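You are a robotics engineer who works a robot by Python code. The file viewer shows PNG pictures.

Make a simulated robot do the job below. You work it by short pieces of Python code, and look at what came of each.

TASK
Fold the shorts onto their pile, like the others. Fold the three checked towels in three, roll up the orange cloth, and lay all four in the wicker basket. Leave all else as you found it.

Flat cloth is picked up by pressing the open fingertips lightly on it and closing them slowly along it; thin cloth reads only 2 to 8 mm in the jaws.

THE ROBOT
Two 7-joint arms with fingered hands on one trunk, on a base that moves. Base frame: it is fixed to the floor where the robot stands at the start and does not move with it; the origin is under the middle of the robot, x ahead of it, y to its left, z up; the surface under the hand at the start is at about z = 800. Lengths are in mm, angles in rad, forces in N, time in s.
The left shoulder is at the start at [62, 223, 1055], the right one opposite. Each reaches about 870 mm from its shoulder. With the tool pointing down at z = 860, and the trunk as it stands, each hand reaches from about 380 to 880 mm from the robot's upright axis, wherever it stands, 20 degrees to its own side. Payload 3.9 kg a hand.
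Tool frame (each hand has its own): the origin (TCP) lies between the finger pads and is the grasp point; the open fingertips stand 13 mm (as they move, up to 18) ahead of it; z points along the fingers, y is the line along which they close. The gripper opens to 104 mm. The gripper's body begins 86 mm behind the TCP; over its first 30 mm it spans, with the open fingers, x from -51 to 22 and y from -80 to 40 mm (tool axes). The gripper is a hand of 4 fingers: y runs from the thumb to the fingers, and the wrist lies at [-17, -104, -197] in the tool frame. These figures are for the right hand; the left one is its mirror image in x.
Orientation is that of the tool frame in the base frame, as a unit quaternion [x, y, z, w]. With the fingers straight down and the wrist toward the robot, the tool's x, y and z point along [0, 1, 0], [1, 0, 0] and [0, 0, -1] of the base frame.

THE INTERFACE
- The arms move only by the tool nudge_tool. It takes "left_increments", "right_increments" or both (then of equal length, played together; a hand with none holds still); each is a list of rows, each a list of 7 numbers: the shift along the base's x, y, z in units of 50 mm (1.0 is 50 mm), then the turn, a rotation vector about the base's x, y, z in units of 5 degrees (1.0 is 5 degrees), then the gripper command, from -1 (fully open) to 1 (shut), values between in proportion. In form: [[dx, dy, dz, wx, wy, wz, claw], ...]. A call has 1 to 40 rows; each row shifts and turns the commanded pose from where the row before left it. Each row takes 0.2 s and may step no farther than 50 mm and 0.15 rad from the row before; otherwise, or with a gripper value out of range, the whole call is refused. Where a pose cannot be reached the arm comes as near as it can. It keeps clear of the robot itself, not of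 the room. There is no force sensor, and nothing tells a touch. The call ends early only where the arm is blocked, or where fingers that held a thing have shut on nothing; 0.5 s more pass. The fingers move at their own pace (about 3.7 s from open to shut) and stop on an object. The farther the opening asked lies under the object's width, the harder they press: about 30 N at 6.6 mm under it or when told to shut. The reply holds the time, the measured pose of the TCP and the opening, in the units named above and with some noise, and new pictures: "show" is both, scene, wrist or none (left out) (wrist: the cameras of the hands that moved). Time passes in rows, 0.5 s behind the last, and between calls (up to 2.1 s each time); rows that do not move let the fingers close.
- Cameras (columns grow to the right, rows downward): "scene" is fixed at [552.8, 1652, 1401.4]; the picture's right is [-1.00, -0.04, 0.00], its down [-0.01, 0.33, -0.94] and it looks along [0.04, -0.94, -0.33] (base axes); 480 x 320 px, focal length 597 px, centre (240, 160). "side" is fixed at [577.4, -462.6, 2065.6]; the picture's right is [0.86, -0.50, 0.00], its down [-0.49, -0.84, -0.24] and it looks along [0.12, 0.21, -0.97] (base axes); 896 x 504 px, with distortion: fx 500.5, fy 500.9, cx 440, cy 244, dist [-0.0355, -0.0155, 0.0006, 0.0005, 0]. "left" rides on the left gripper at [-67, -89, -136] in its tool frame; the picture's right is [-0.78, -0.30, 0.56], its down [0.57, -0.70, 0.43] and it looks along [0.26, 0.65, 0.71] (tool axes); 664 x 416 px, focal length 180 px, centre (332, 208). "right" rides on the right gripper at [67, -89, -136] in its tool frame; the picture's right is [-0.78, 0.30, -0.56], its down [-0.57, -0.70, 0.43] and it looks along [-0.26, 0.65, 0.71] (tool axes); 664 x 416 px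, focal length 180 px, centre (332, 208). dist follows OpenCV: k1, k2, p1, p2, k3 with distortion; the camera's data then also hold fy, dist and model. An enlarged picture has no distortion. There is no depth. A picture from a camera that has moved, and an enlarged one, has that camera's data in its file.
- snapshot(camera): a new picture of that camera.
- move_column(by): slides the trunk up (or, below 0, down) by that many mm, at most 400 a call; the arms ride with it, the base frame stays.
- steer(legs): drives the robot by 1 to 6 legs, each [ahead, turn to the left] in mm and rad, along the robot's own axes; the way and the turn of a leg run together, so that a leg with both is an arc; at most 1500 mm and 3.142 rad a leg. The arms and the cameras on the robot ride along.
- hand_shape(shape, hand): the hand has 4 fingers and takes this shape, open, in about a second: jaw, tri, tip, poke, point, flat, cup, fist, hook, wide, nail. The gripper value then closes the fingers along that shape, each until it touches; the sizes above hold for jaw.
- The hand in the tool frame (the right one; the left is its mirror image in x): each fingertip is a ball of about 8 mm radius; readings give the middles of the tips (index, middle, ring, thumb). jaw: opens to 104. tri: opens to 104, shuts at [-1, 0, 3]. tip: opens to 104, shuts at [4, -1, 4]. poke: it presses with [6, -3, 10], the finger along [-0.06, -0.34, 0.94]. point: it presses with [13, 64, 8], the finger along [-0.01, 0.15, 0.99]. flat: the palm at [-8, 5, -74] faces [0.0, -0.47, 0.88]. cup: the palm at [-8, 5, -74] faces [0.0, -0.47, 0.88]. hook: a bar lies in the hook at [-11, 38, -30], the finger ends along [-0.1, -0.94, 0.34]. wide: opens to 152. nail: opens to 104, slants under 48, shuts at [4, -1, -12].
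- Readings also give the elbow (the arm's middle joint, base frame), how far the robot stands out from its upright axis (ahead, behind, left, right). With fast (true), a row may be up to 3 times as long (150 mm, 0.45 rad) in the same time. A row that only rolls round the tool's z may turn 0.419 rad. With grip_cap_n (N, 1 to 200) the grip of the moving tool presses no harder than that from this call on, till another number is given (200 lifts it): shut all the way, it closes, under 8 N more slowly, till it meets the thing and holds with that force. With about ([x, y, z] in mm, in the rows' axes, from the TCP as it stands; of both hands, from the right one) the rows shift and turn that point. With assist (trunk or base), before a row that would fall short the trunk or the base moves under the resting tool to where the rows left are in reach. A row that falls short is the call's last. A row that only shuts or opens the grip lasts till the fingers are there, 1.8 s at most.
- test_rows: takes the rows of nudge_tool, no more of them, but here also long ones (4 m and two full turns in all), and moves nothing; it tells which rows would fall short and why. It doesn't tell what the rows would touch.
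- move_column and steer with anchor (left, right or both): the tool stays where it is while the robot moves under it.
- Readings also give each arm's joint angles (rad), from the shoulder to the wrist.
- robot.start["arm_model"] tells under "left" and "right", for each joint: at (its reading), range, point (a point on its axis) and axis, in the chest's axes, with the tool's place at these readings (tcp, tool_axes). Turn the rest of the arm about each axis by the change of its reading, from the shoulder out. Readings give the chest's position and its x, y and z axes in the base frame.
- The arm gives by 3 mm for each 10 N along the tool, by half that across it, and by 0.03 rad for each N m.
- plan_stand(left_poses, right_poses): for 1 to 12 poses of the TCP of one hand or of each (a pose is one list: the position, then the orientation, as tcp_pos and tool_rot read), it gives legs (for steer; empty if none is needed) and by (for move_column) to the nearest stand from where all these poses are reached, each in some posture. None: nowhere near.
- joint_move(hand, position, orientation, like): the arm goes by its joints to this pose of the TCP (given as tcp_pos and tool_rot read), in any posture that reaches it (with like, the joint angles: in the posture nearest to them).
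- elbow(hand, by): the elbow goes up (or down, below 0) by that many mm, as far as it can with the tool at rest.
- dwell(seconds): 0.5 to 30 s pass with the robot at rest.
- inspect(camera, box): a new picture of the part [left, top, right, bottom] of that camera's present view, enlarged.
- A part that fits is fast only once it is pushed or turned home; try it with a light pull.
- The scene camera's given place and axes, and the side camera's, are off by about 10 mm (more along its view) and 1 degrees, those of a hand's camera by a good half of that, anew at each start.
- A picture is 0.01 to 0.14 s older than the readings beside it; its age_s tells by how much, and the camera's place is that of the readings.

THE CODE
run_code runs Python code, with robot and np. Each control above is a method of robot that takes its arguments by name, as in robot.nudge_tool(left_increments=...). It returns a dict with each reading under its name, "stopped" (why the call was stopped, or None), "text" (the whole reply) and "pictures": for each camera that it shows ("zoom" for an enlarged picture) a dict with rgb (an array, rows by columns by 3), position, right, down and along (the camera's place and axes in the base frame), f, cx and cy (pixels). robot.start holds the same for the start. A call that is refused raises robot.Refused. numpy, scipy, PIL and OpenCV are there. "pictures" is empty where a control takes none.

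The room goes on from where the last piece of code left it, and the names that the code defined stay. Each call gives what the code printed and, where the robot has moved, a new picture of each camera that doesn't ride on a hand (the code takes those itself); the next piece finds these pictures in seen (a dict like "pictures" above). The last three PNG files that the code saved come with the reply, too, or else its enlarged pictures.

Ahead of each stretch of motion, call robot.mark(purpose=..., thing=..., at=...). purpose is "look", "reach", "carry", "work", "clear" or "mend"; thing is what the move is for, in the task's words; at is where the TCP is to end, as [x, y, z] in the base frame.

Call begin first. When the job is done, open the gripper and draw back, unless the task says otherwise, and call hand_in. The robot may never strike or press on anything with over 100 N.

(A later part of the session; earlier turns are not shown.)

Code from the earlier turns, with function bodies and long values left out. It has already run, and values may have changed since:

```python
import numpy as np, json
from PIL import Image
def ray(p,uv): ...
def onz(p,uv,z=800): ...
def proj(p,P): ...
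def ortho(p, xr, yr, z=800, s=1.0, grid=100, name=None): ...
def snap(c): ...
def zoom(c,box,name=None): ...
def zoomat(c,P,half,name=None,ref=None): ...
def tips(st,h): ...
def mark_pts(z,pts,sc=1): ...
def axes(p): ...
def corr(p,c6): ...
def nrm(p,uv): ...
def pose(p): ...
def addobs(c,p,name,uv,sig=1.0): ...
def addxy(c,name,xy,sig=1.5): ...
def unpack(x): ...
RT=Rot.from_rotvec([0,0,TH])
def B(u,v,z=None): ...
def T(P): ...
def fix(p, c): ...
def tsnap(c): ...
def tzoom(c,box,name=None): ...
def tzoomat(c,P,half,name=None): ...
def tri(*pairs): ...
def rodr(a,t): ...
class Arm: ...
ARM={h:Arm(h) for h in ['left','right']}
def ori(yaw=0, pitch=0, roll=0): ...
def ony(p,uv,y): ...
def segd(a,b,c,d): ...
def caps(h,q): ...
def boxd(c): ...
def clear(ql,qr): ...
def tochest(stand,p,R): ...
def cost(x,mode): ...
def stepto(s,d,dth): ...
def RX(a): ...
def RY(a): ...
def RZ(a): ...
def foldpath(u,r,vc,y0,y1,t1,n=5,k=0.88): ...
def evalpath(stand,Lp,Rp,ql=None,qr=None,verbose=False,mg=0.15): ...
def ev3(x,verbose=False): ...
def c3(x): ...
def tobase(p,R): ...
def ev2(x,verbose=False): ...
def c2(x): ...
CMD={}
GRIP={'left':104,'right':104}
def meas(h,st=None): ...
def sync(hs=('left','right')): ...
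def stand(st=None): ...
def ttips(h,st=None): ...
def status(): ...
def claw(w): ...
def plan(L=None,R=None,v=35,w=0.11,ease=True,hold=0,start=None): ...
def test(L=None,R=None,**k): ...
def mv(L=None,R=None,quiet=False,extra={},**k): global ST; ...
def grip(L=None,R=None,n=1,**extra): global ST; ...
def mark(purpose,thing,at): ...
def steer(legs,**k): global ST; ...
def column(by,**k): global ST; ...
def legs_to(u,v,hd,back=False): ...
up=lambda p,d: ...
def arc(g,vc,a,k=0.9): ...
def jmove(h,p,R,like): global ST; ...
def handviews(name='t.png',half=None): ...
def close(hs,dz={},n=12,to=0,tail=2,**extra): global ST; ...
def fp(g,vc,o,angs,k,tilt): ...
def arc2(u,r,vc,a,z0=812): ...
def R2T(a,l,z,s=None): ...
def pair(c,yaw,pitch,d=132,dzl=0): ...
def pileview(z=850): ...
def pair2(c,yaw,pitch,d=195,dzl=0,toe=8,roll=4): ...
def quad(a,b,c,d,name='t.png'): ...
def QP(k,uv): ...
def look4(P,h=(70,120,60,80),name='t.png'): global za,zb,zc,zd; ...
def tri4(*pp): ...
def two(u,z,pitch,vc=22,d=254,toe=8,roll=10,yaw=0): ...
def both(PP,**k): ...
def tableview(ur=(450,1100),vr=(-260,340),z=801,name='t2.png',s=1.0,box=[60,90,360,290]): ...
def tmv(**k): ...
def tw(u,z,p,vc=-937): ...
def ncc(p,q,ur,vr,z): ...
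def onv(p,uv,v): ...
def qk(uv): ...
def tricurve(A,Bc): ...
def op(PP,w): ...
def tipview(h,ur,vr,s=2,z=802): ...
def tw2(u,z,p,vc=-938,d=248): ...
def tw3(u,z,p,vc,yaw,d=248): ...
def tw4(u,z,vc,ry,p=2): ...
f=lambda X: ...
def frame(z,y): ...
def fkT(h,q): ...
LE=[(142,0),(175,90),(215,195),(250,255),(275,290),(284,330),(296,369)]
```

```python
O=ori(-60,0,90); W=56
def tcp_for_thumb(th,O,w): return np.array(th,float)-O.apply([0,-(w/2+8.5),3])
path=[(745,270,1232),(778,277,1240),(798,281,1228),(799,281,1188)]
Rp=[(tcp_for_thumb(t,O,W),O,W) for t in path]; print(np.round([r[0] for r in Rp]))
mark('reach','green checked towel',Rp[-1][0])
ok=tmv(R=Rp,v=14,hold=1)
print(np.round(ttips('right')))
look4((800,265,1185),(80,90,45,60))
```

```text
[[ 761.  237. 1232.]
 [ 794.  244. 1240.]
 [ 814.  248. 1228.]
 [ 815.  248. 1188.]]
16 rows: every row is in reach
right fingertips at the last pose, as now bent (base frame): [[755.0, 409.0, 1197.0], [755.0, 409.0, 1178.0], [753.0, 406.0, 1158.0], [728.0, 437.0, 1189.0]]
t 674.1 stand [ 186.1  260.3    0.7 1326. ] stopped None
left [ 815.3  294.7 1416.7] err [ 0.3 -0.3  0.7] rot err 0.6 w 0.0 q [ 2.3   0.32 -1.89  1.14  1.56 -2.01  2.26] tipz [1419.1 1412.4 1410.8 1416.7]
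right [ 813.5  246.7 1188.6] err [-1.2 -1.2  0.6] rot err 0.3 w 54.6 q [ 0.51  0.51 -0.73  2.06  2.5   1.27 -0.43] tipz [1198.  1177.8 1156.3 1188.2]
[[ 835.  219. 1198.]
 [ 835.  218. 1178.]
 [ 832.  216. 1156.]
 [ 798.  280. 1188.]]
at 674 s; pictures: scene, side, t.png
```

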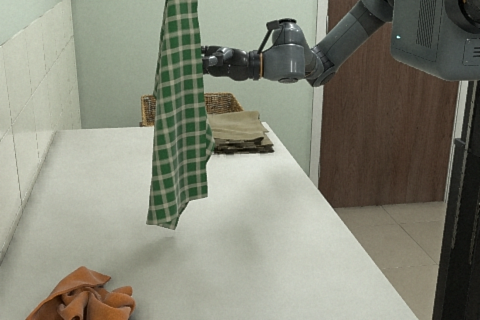

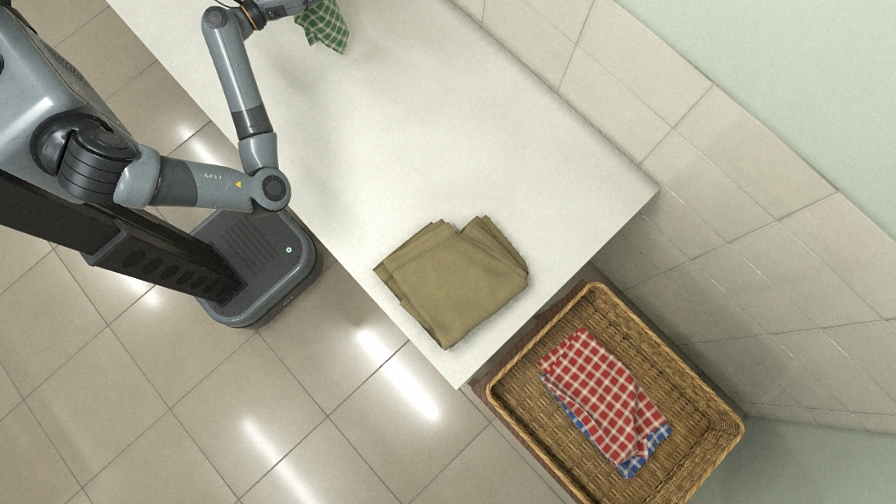

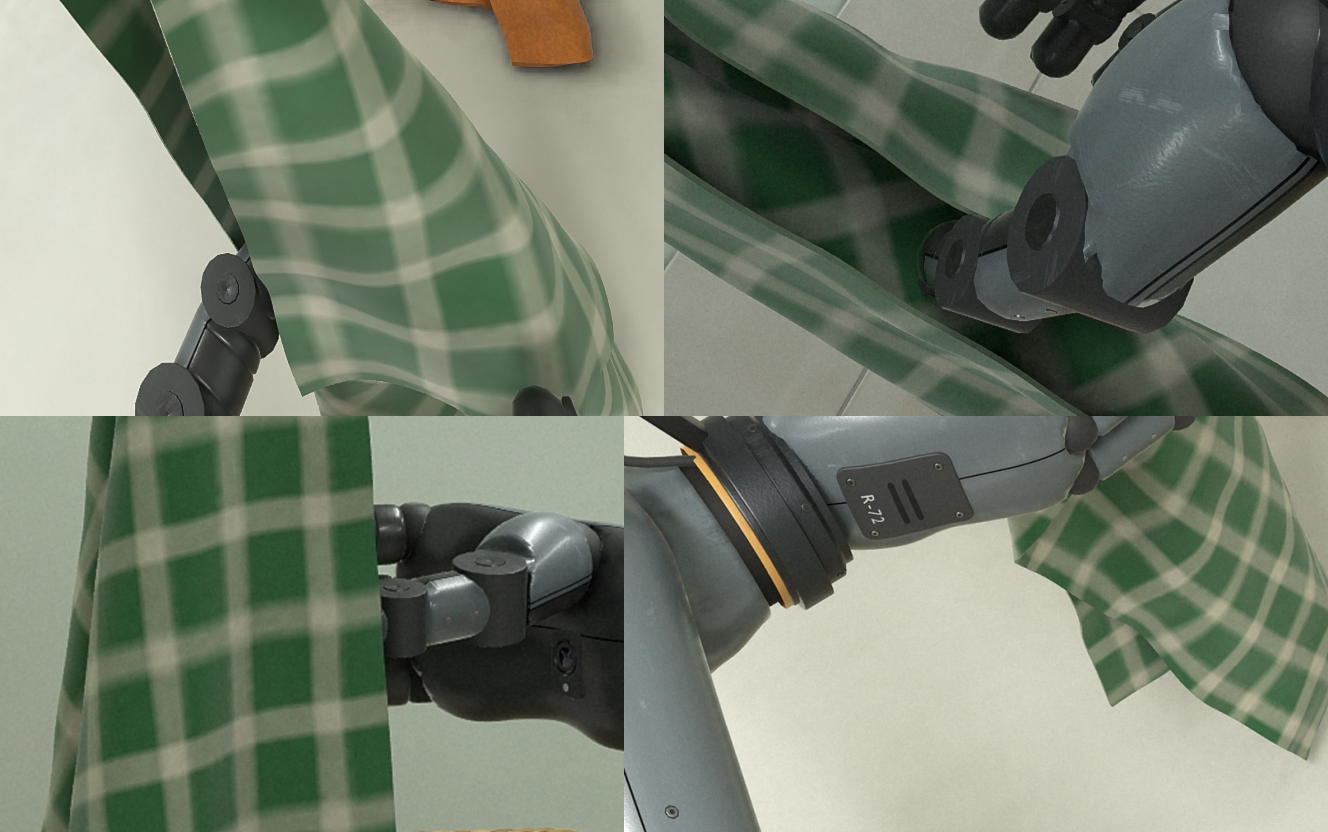

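```python
sh=O.apply([0,-18,2]); rows=[[*map(float,RT.apply(sh)/50/8),0,0,0,1.0]]*8+[[0,0,0,0,0,0,1.0]]
ST=robot.nudge_tool(right_increments=rows); CMD['right']=(CMD['right'][0]+sh,O); GRIP['right']=0; status(); print(ST['right_fingertips'])
dist=np.linalg.norm(meas('left')[0]-meas('right')[0]); print('dist',dist)
look4((800,265,1185),(80,90,45,60))
s_=stand(); qr=np.array(ST['right_joint angles'])
qe,e=ARM['right'].ik(*tochest(s_,np.array([765,100,1385.]),ori(8,22,12)),[0.95,1.04,-0.33,2.2,0.97,-1.43,0.97]); print(np.round(qe,2),e)
WP=[fkT('right',qr+(qe-qr)*t) for t in (0.25,0.5,0.75,1)]
for p_,R_ in WP: print(np.round(p_),np.round(R_.as_matrix()[:,2],2),np.round(R_.as_matrix()[:,1],2))
```

```text
t 676.6 stand [ 186.2  260.3    0.7 1326. ] stopped None
left [ 815.3  294.7 1416.6] err [ 0.3 -0.3  0.6] rot err 0.6 w 0.0 q [ 2.3   0.32 -1.89  1.14  1.56 -2.01  2.26] tipz [1419.  1412.3 1410.7 1416.6]
right [ 806.6  263.  1188.6] err [-0.8 -1.5  0.6] rot err 0.3 w 0.0 q [ 0.52  0.47 -0.75  2.06  2.47  1.3  -0.44] tipz [1195.7 1177.4 1159.4 1188.4]
[[7.1, 4.4, 4.0], [-11.2, 1.3, 5.2], [-29.2, 3.4, 1.2], [-0.2, -11.7, 4.5]]
dist 230.3521000555454
[ 0.84  1.11 -0.21  2.22  1.03 -1.41  0.91] 0.01424320091474105
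[ 787.  288. 1369.] [0.41 0.83 0.38] [ 0.69 -0.56  0.46]
[ 724.  316. 1406.] [ 0.01  1.   -0.04] [0.61 0.02 0.79]
[ 734.  262. 1365.] [ 0.08  0.76 -0.65] [0.67 0.44 0.6 ]
[ 765.  100. 1385.] [ 0.33  0.26 -0.91] [0.92 0.13 0.37]
at 678 s; pictures: scene, side, t.png
```

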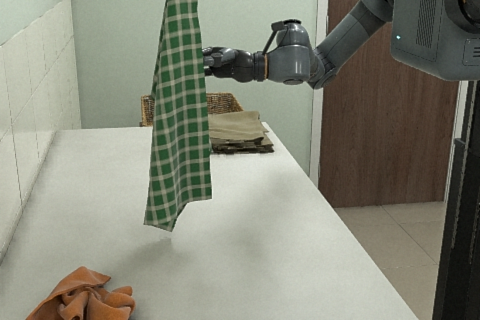

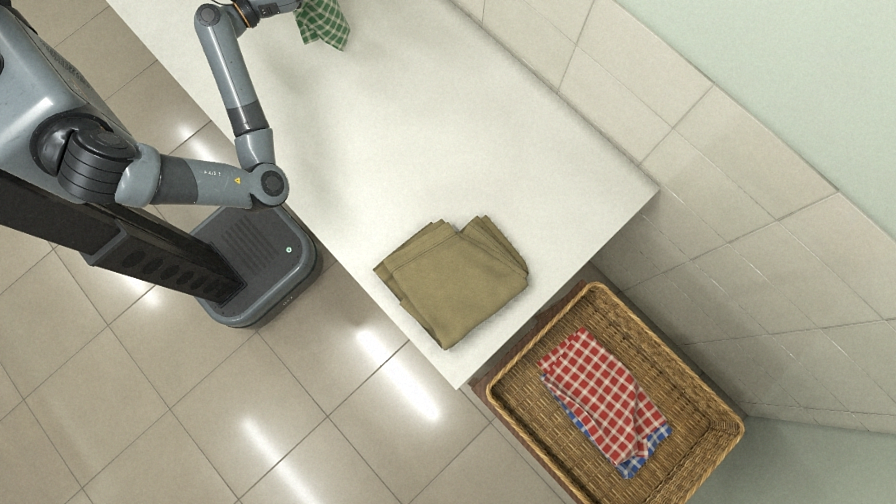

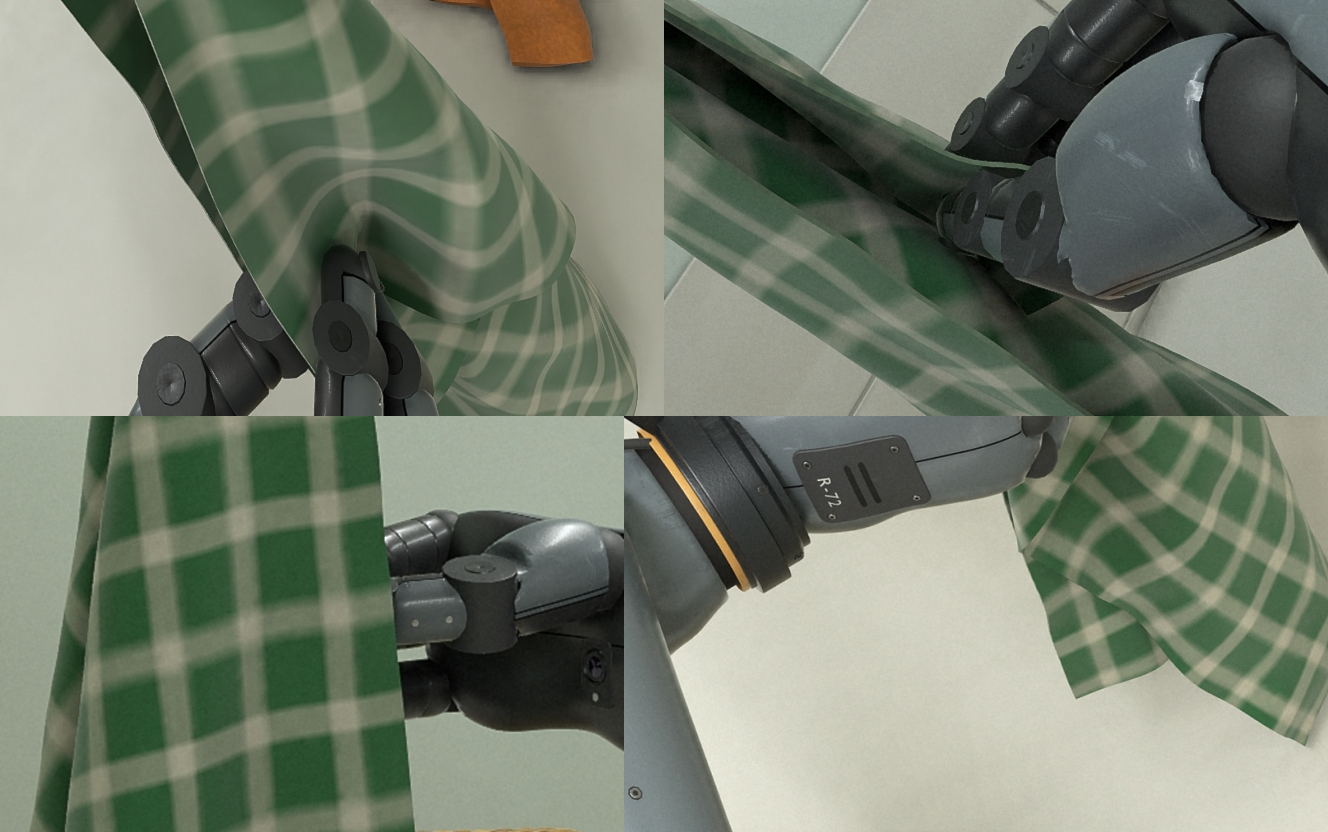

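```python
mark('work','green checked towel',(765,107,1385))
Lp=[((808,310,1412),ori(62,24,-12),0),((795,325,1405),ori(40,23,-12),0),((778,335,1395),ori(15,22,-12),0),((765,335,1385),ori(-8,22,-12),0)]
Rp=[((778,215,1218),WP[0][1],0),((760,165,1262),WP[1][1],0),((760,125,1325),WP[2][1],0),((765,107,1385),ori(8,22,12),0)]
print([round(float(np.linalg.norm(np.array(a[0])-b[0]))) for a,b in zip(Lp,Rp)])
ok=tmv(L=Lp,R=Rp,v=30,w=0.125,hold=2)
if ok: look4((770,222,1280),(200,200,110,120))
```

```text
[218, 217, 222, 228]
28 rows: right hand would fall short: row 23, 24, 25, 26 (row 23: joint 7 at its end (1 is at the shoulder); short by 4.0 mm and 0.052 rad; another posture of the arm reaches the last pose; with assist the robot looks for a place from which the rows are in reach)
left fingertips at the last pose, as now bent (base frame): [[682.0, 487.0, 1387.0], [671.0, 505.0, 1381.0], [672.0, 523.0, 1380.0], [672.0, 492.0, 1386.0]]
right fingertips at the last pose, as now bent (base frame): [[723.0, 279.0, 1384.0], [728.0, 263.0, 1380.0], [736.0, 246.0, 1379.0], [717.0, 270.0, 1380.0]]
NOT MOVED
at 678 s; pictures: scene, side
```

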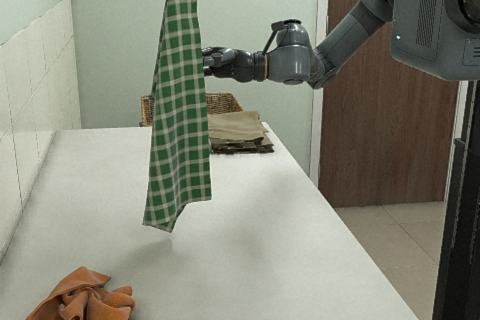

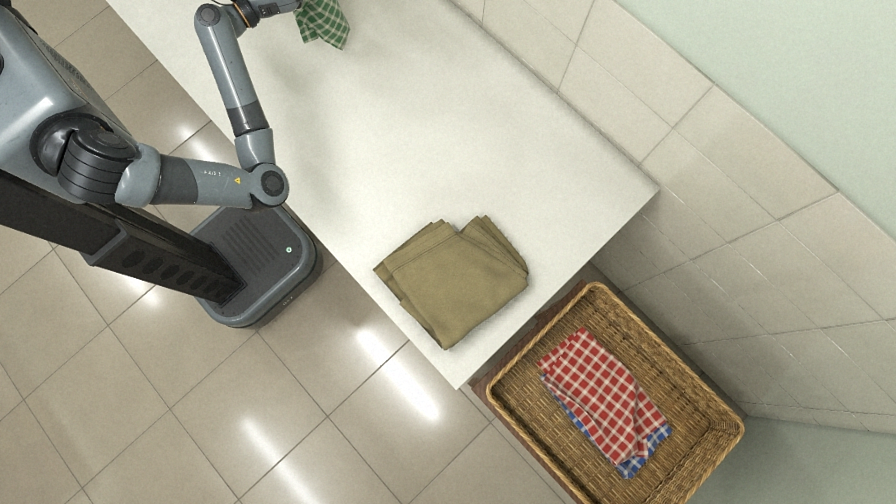

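```python
import io,contextlib
def qtest(**k):
    with contextlib.redirect_stdout(io.StringIO()): r=test(**k)
    return 'every row' in r['text'],r['text']
good=[]
for dy in (-20,-10,0,10,20):
  for dz in (-20,-10,0,10,20):
    G=RZ(dy)*RX(dz); G2=RZ(dy/2)*RX(dz/2)
    Rq=[(Rp[0][0],G2*WP[0][1],0),(Rp[1][0],G*WP[1][1],0),(Rp[2][0],G2*WP[2][1],0),Rp[3]]
    ok,t=qtest(L=Lp,R=Rq,v=30,w=0.125)
    print(dy,dz,ok,'' if ok else t[:95])
    if ok: good.append((dy,dz,Rq))
```

```text
-20 -20 True 
-20 -10 False right hand would fall short: row 21, 22, 23 (row 21: joint 3, 7 at its end (1 is at the shoulde
-20 0 False right hand would fall short: row 21, 22, 23 (row 21: joint 3, 7 at its end (1 is at the shoulde
-20 10 False right hand would fall short: row 22, 23, 24 (row 22: joint 3, 7 at its end (1 is at the shoulde
-20 20 True 
-10 -20 False right hand would fall short: row 21, 22, 23 (row 21: joint 3, 7 at its end (1 is at the shoulde
-10 -10 False right hand would fall short: row 21, 22, 23, 24 (row 21: joint 7 at its end (1 is at the should
-10 0 False right hand would fall short: row 21, 22, 23, 24 (row 21: joint 7 at its end (1 is at the should
-10 10 False right hand would fall short: row 22, 23, 24, 25 (row 22: joint 7 at its end (1 is at the should
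-10 20 False right hand would fall short: row 24, 25, 26 (row 24: joint 3, 7 at its end (1 is at the shoulde
0 -20 True 
0 -10 False right hand would fall short: row 22, 23, 24, 25 (row 22: joint 7 at its end (1 is at the should
0 0 False right hand would fall short: row 23, 24, 25, 26 (row 23: joint 7 at its end (1 is at the should
0 10 False right hand would fall short: row 23, 24, 25, 26 (row 23: joint 7 at its end (1 is at the should
0 20 False right hand would fall short: row 24, 25, 26, 27 (row 24: joint 7 at its end (1 is at the should
10 -20 True 
10 -10 True 
10 0 False right hand would fall short: row 24, 25, 26, 27 (row 24: joint 7 at its end (1 is at the should
10 10 False right hand would fall short: row 25, 26, 27, 28 (row 25: joint 7 at its end (1 is at the should
10 20 False right hand would fall short: row 26, 27, 28 (row 26: joint 3, 7 at its end (1 is at the shoulde
20 -20 True 
20 -10 True 
20 0 True 
20 10 False right hand would fall short: row 27, 28, 29 (row 27: joint 7 at its end (1 is at the shoulder);
20 20 False right hand would fall short: row 28, 29, 30 (row 28: joint 3, 7 at its end (1 is at the shoulde
at 682 s; pictures: scene, side
```

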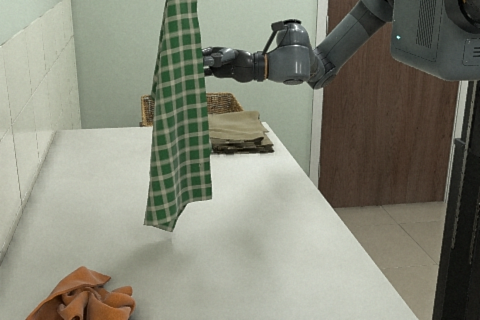

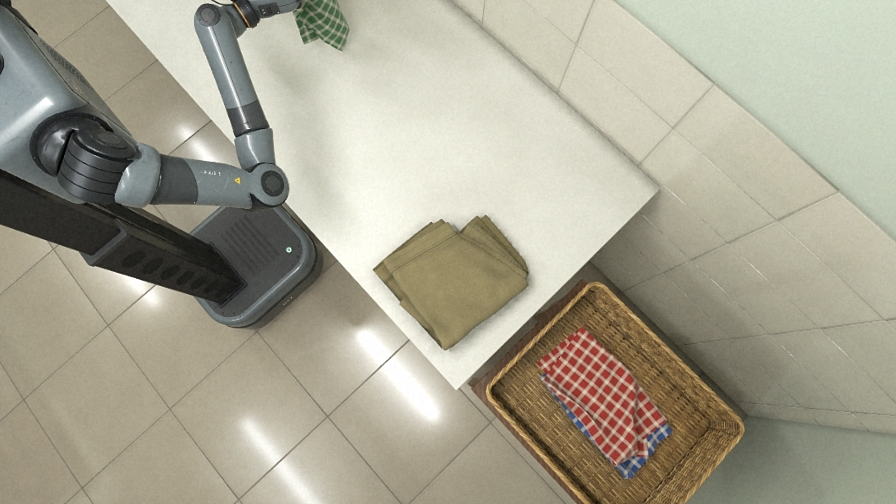

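```python
dy,dz=15,-16
G=RZ(dy)*RX(dz); G2=RZ(dy/2)*RX(dz/2)
Rq=[(Rp[0][0],G2*WP[0][1],0),(Rp[1][0],G*WP[1][1],0),(Rp[2][0],G2*WP[2][1],0),Rp[3]]
ok=tmv(L=Lp,R=Rq,v=30,w=0.125,hold=2)
if ok: look4((770,222,1280),(200,200,110,120))
```

```text
30 rows: every row is in reach
left fingertips at the last pose, as now bent (base frame): [[682.0, 487.0, 1387.0], [670.0, 505.0, 1381.0], [672.0, 523.0, 1380.0], [671.0, 492.0, 1386.0]]
right fingertips at the last pose, as now bent (base frame): [[722.0, 280.0, 1384.0], [728.0, 263.0, 1380.0], [736.0, 247.0, 1380.0], [716.0, 270.0, 1380.0]]
t 689.4 stand [ 186.1  260.2    0.7 1325.6] stopped None
left [ 764.8  334.2 1385.7] err [-0.2 -0.8  0.7] rot err 0.6 w 0.0 q [ 2.3   1.44 -1.92  2.24  1.13 -0.74  1.49] tipz [1387.6 1380.4 1379.7 1386.8]
right [ 764.7  105.5 1385.8] err [-0.3 -1.5  0.8] rot err 0.3 w 0.0 q [ 0.92  1.3  -0.35  2.23  1.12 -1.25  1.  ] tipz [1384.2 1380.9 1379.8 1383.1]
at 691 s; pictures: scene, side, t.png
```

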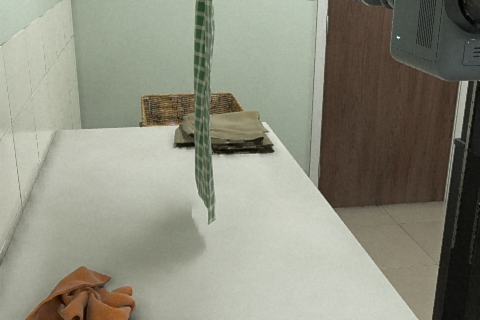

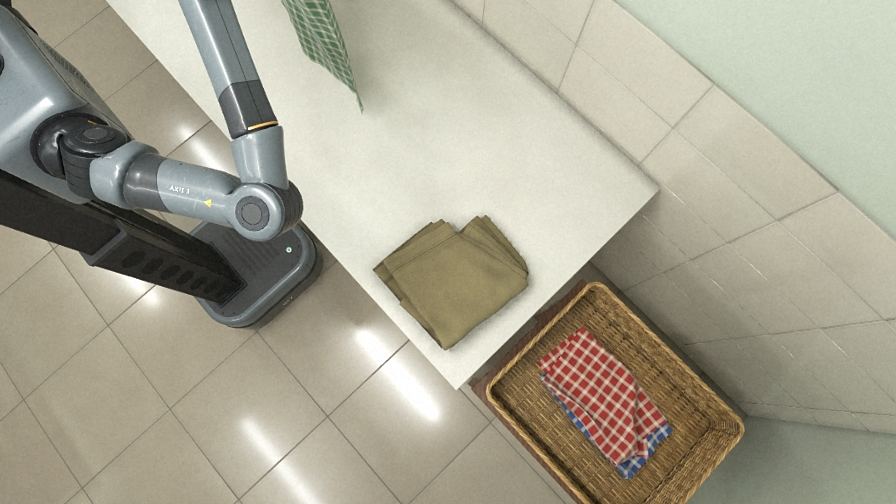

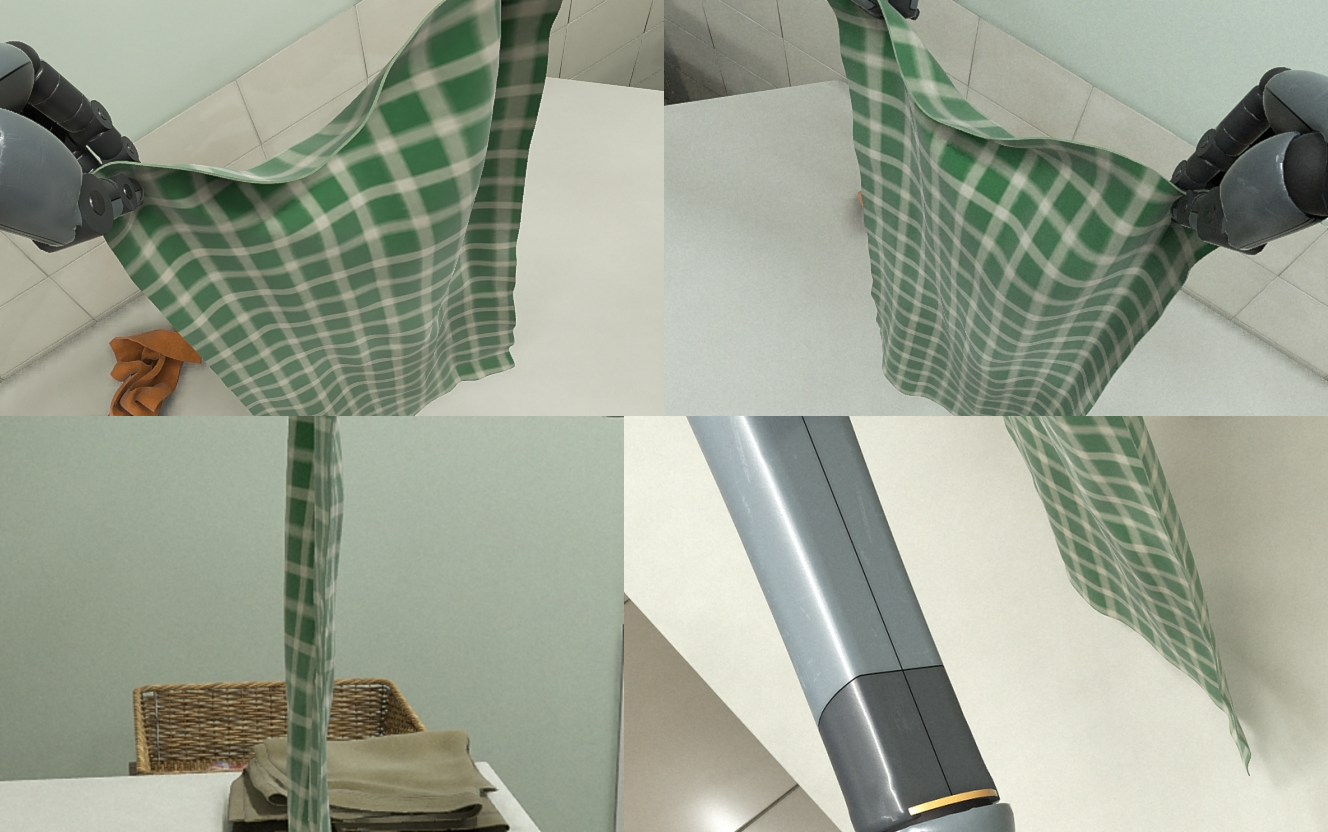

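```python
mark('work','green checked towel',(570,216,826))
k=dict(vc=218,d=243,toe=8,roll=10)
P1=[two(795,1328,18,**k),two(895,1262,13,**k),two(1003,1190,12,**k)]
P2=[two(958,1183,12,**k),two(850,1135,16,**k),two(735,1068,23,**k),two(642,972,30,**k),two(592,888,34,**k),two(570,827,33,**k)]
r=test(**both(P1+P2,v=35))
if 'every row' in r['text']:
    mv(**both(P1,v=35),quiet=True); pa=tsnap('scene'); Image.fromarray(pa['rgb']).save('b.png')
    mv(**both(P2,v=34))
    ortho(tzoomat('side',(760,210,803),130),(520,1000),(20,400),803,2,50,'a.png')
    look4((760,210,805),(200,200,110,150))
```

```text
28 rows: every row is in reach
left fingertips at the last pose, as now bent (base frame): [[491.0, 449.0, 831.0], [481.0, 467.0, 824.0], [480.0, 485.0, 826.0], [480.0, 454.0, 828.0]]
right fingertips at the last pose, as now bent (base frame): [[536.0, 227.0, 827.0], [544.0, 211.0, 825.0], [548.0, 193.0, 826.0], [533.0, 216.0, 825.0]]
t 698.5 stand [ 185.9  261.2    0.7 1325.9] stopped None
left [569.  339.1 827.2] err [-1.  -0.4  0.2] rot err 0.4 w 0.0 q [ 0.75  0.78 -2.12  1.74 -0.9  -1.37  2.47] tipz [830.1 822.8 824.7 828.1]
right [569.   96.  827.5] err [-1.  -0.5  0.5] rot err 0.2 w 0.0 q [-0.74 -0.03 -0.2   1.73 -1.03  0.3   0.91] tipz [825.9 824.7 825.1 824.5]
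at 699 s; pictures: scene, side, b.png, a.png, t.png
```

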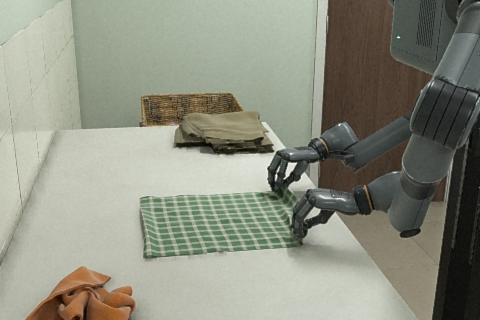

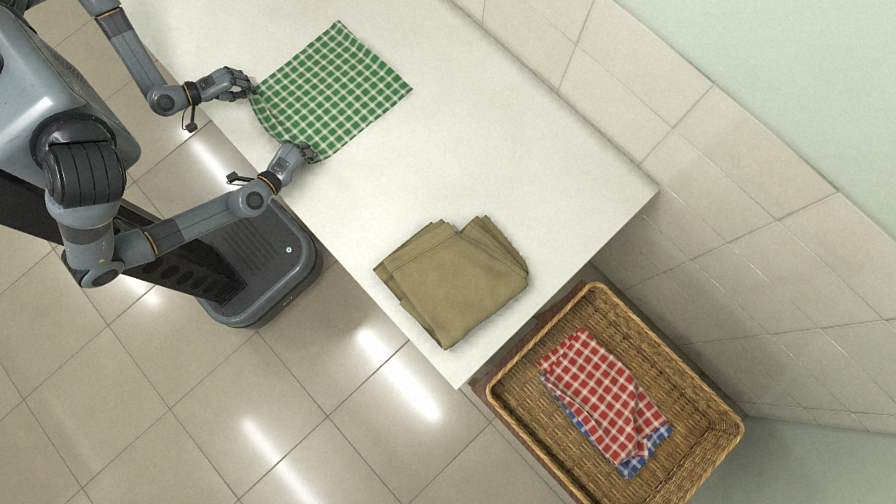

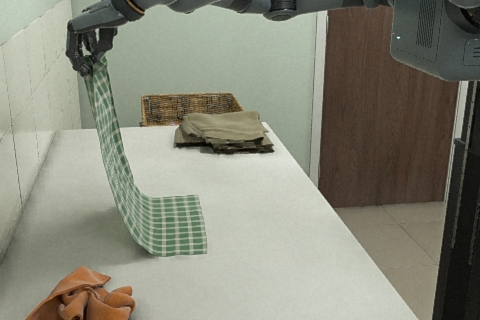

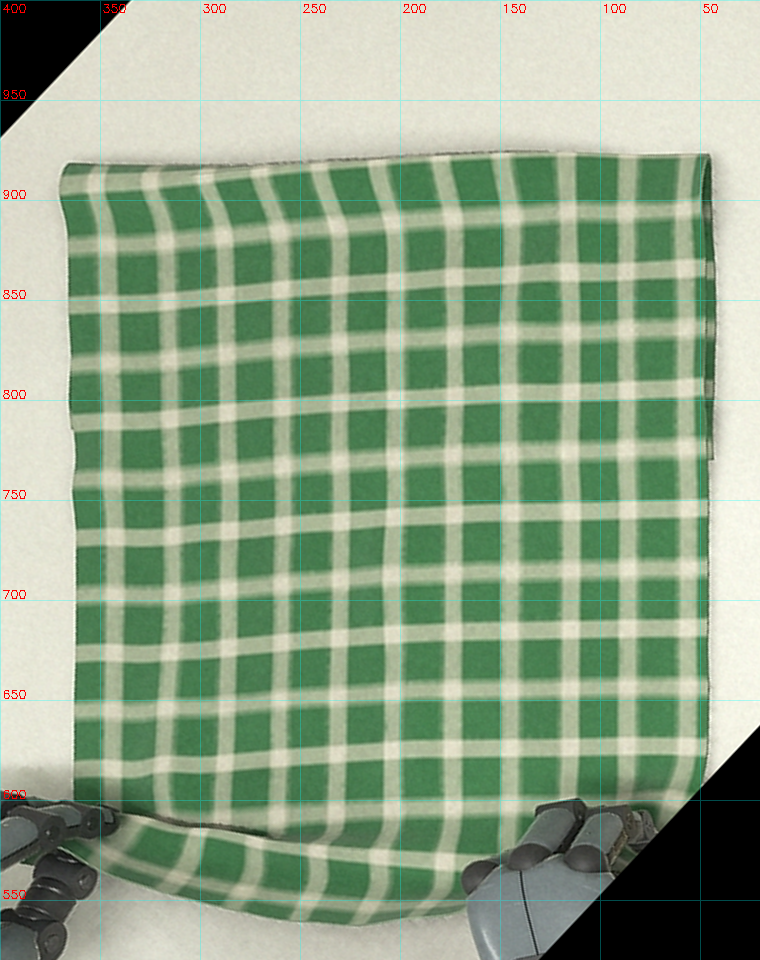

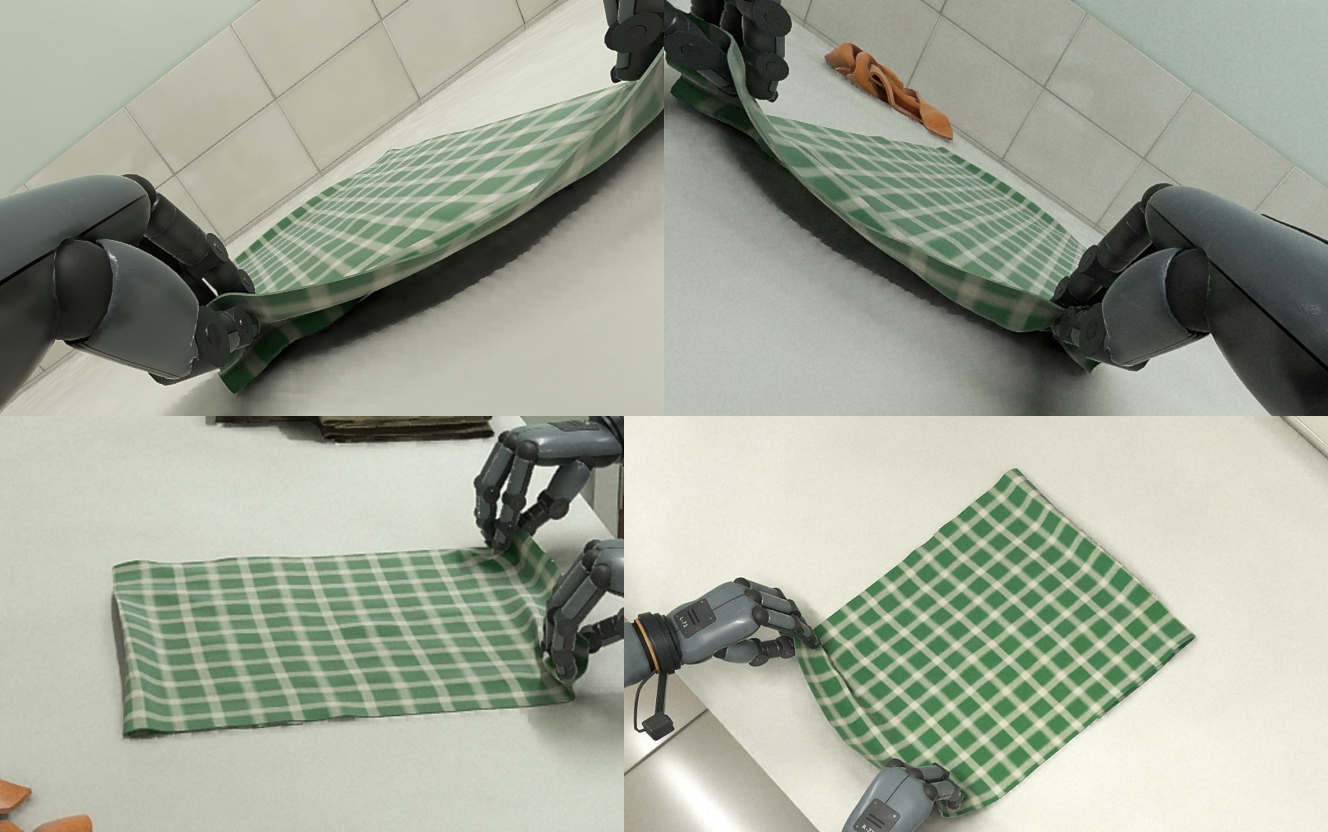

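```python
k=dict(vc=213,d=245,toe=8,roll=10)
P3=[two(545,826,30,yaw=2,**k)]
P4=op([two(520,834,26,**k)],30)+op([two(525,874,18,**k),two(610,915,8,vc=208,d=240,toe=3,roll=4),two(695,885,2,vc=205,d=246,toe=0,roll=1)],70)
k2=dict(toe=0,roll=1,d=246)
P5=[two(705,806,2,vc=205,**k2),two(715,1000,6,vc=210,**k2),two(720,1150,11,vc=215,**k2),two(715,1275,15,vc=220,**k2)]
r=test(**both(op(P3,0)+P4+op(P5,70),v=35))
```

```text
26 rows: every row is in reach
left fingertips at the last pose, as now bent (base frame): [[633.0, 486.0, 1274.0], [618.0, 502.0, 1272.0], [615.0, 520.0, 1275.0], [621.0, 490.0, 1276.0]]
right fingertips at the last pose, as now bent (base frame): [[678.0, 259.0, 1273.0], [682.0, 241.0, 1271.0], [683.0, 223.0, 1274.0], [672.0, 248.0, 1274.0]]
at 699 s; pictures: scene, side
```

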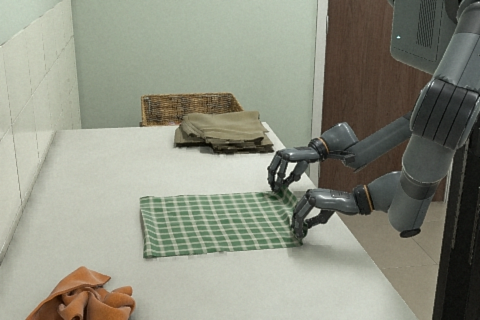

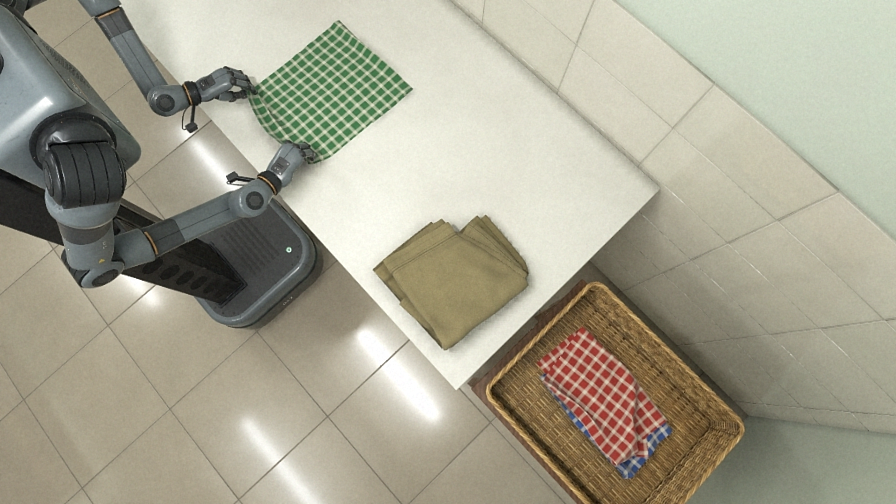

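```python
mv(**both(P3,v=14),quiet=True)
mark('reach','green checked towel',(705,328,807))
grip(L=32,R=32,n=1)
P4=op([two(516,832,26,**k)],32)+op([two(520,874,18,**k),two(610,915,8,vc=208,d=240,toe=3,roll=4),two(695,885,2,vc=205,d=246,toe=0,roll=1)],70)
ok=tmv(**both(P4,v=30))
ortho(tzoomat('side',(740,210,803),130),(500,960),(20,400),803,2,50,'b.png')
Image.fromarray(np.hstack([tipview('left',(510,850),(200,420)),tipview('right',(510,850),(0,220))])).save('a.png')
```

```text
t 701.1 stand [ 186.2  260.6    0.7 1325.9] stopped None
left [539.8 334.8 827. ] err [-0.9 -0.7  1. ] rot err 0.7 w 32.5 q [ 0.7   0.78 -2.12  1.8  -0.87 -1.41  2.41] tipz [835.8 834.3 835.8 811.8]
right [548.5  89.5 827.4] err [-0.8 -1.   1.4] rot err 0.2 w 31.4 q [-0.78  0.09 -0.24  1.78 -1.04  0.25  1.  ] tipz [836.3 835.5 836.8 811.9]
11 rows: every row is in reach
left fingertips at the last pose, as now bent (base frame): [[630.0, 469.0, 883.0], [626.0, 489.0, 882.0], [621.0, 509.0, 886.0], [580.0, 468.0, 882.0]]
right fingertips at the last pose, as now bent (base frame): [[681.0, 246.0, 883.0], [685.0, 226.0, 882.0], [690.0, 206.0, 886.0], [635.0, 226.0, 882.0]]
t 704.5 stand [ 186.2  260.6    0.7 1326.1] stopped None
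left [694.6 327.9 885.6] err [-0.4 -0.1  0.6] rot err 0.6 w 69.7 q [ 1.11  0.84 -1.87  1.92  0.18 -1.05  1.98] tipz [883.2 882.9 886.5 881.4]
right [694.4  80.9 885.2] err [-0.6 -1.1  0.2] rot err 0.3 w 70.6 q [ 0.07  0.76 -0.74  1.96  0.03 -1.03  1.02] tipz [882.8 882.9 885.9 881.3]
at 704 s; pictures: scene, side, b.png, a.png
```

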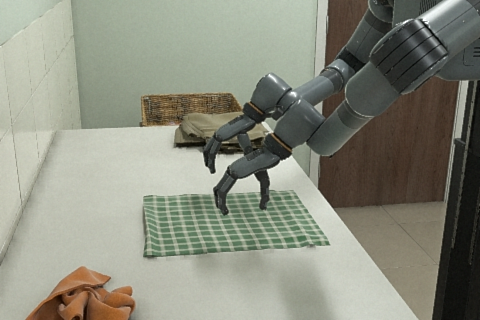

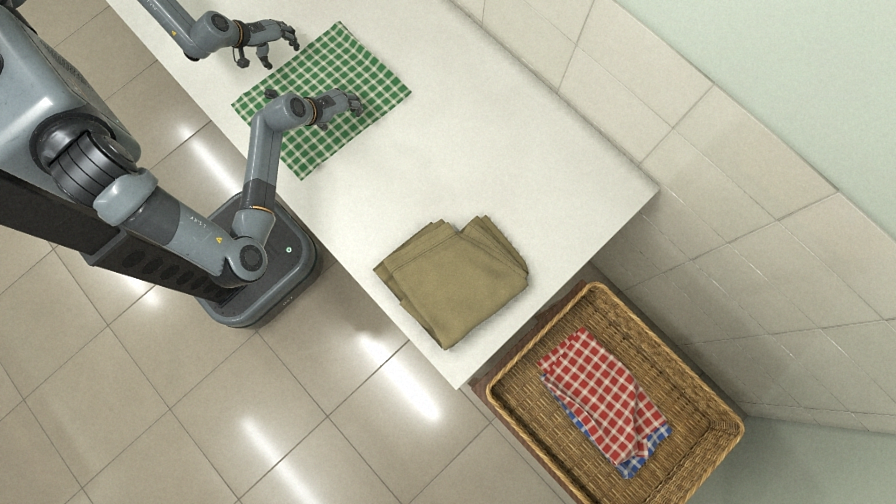

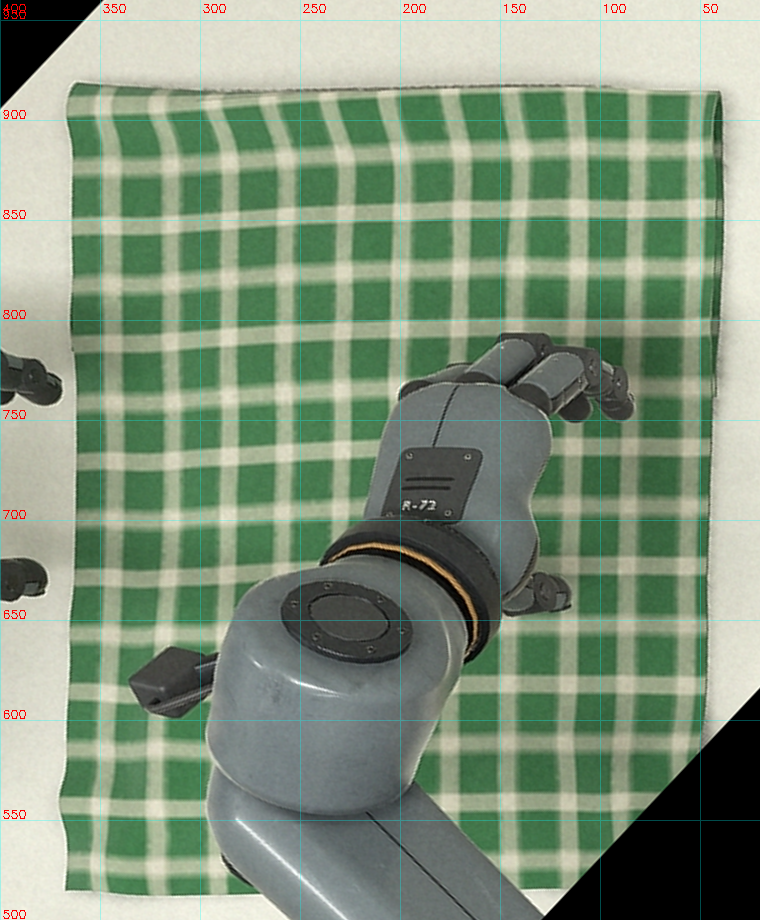

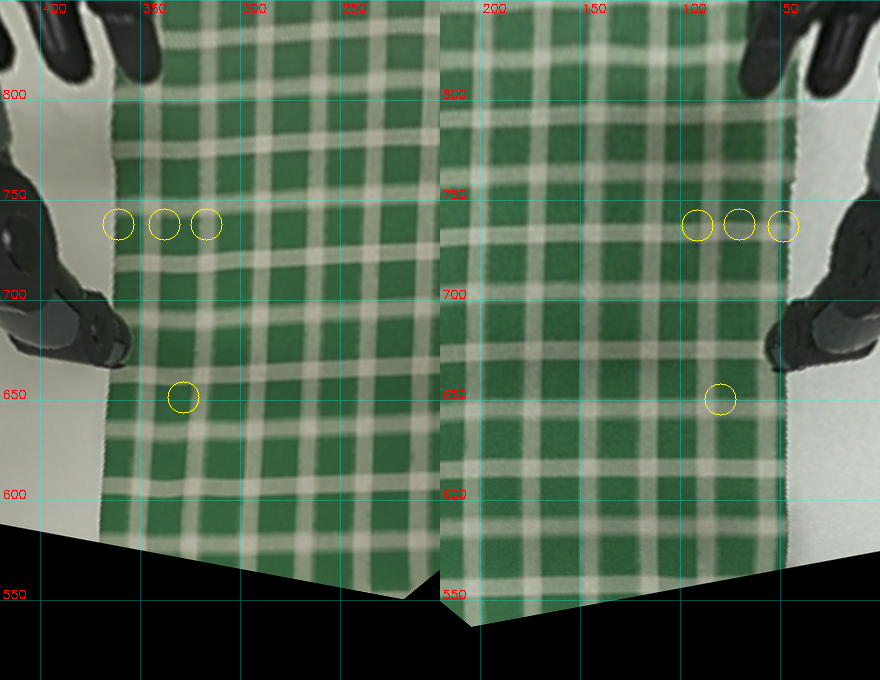

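```python
status()
import inspect as _i
p=tsnap('side')
ortho(p,(440,1220),(-60,800),800,1.0,50,'o.png')
```

```text
t 704.5 stand [ 186.2  260.6    0.7 1326.1] stopped None
left [694.6 327.9 885.6] err [-0.4 -0.1  0.6] rot err 0.6 w 69.7 q [ 1.11  0.84 -1.87  1.92  0.18 -1.05  1.98] tipz [883.2 882.9 886.5 881.4]
right [694.4  80.9 885.2] err [-0.6 -1.1  0.2] rot err 0.3 w 70.6 q [ 0.07  0.76 -0.74  1.96  0.03 -1.03  1.02] tipz [882.8 882.9 885.9 881.3]
at 704 s; pictures: o.png
```

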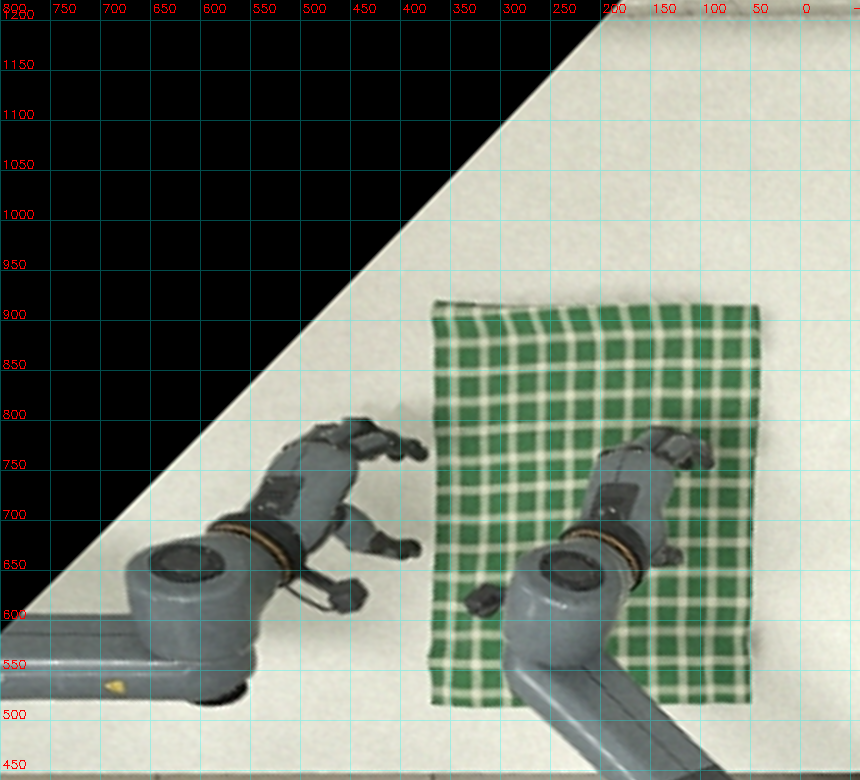

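```python
mark('reach','green checked towel',(689,327,807))
OL=ori(0,1.5,-1); OR=ori(0,1.5,1)
mv(L=[((690,327,830),OL,70),((689,327,807),OL,70)],R=[((699,84,832),OR,70),((700,84,809.5),OR,70)],v=120)
look4((695,205,800),(200,200,100,130))
```

```text
t 705.4 stand [ 184.   260.4    0.7 1326.4] stopped None
left [687.9 326.6 809.9] err [-1.1 -0.4  2.9] rot err 0.4 w 69.2 q [ 0.99  0.7  -1.9   1.68  0.08 -0.96  2.05] tipz [806.9 806.7 810.4 806.3]
right [699.2  82.8 812.9] err [-0.8 -1.2  3.4] rot err 0.2 w 70.3 q [ 0.09  0.65 -0.79  1.71 -0.06 -0.87  1.05] tipz [809.9 810.1 813.3 809.5]
at 705 s; pictures: scene, side, t.png
```

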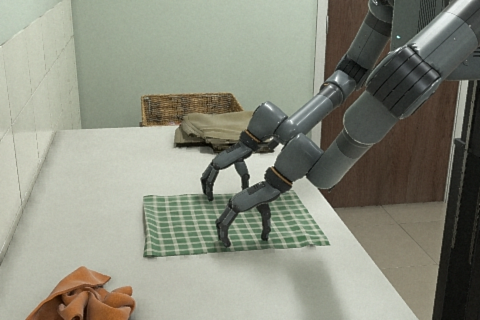

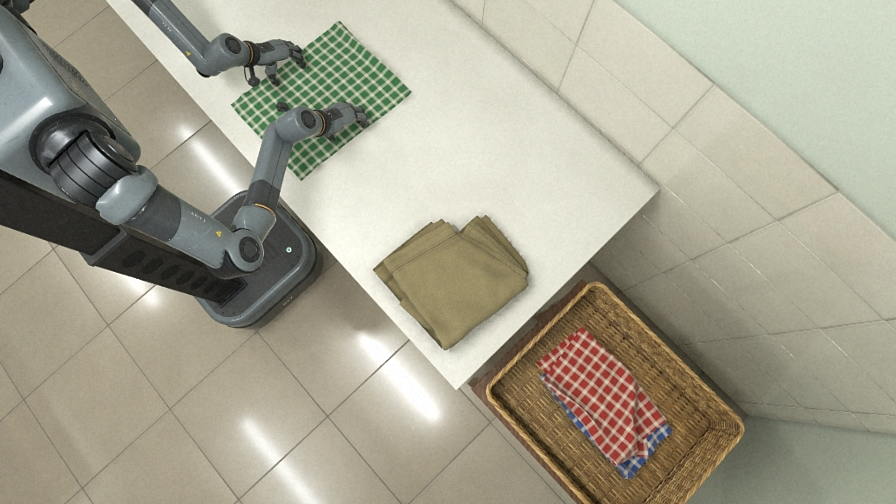

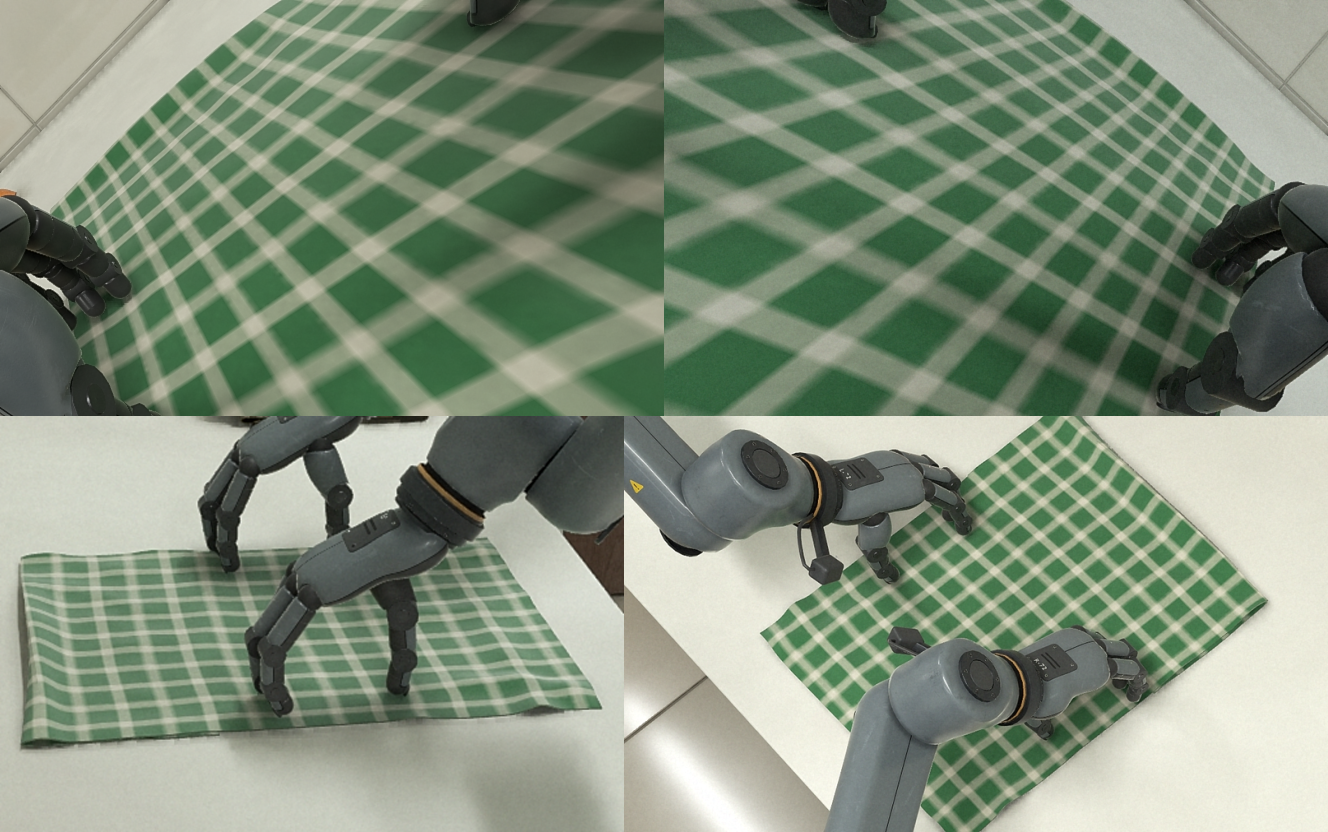

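```python
print(claw(0))
grip(L=0,R=0,n=2)
look4((695,205,810),(200,200,100,130))
```

```text
1.0
t 709.3 stand [ 184.5  260.5    0.7 1326. ] stopped None
left [688.5 326.9 809.7] err [-0.5 -0.1  2.7] rot err 0.6 w 0.0 q [ 0.99  0.7  -1.9   1.68  0.07 -0.97  2.05] tipz [806.4 805.  807.6 806.3]
right [699.4  83.6 813.1] err [-0.6 -0.4  3.6] rot err 0.4 w 0.0 q [ 0.08  0.65 -0.79  1.71 -0.07 -0.87  1.05] tipz [810.4 808.9 813.  810.3]
at 709 s; pictures: scene, side, t.png
```

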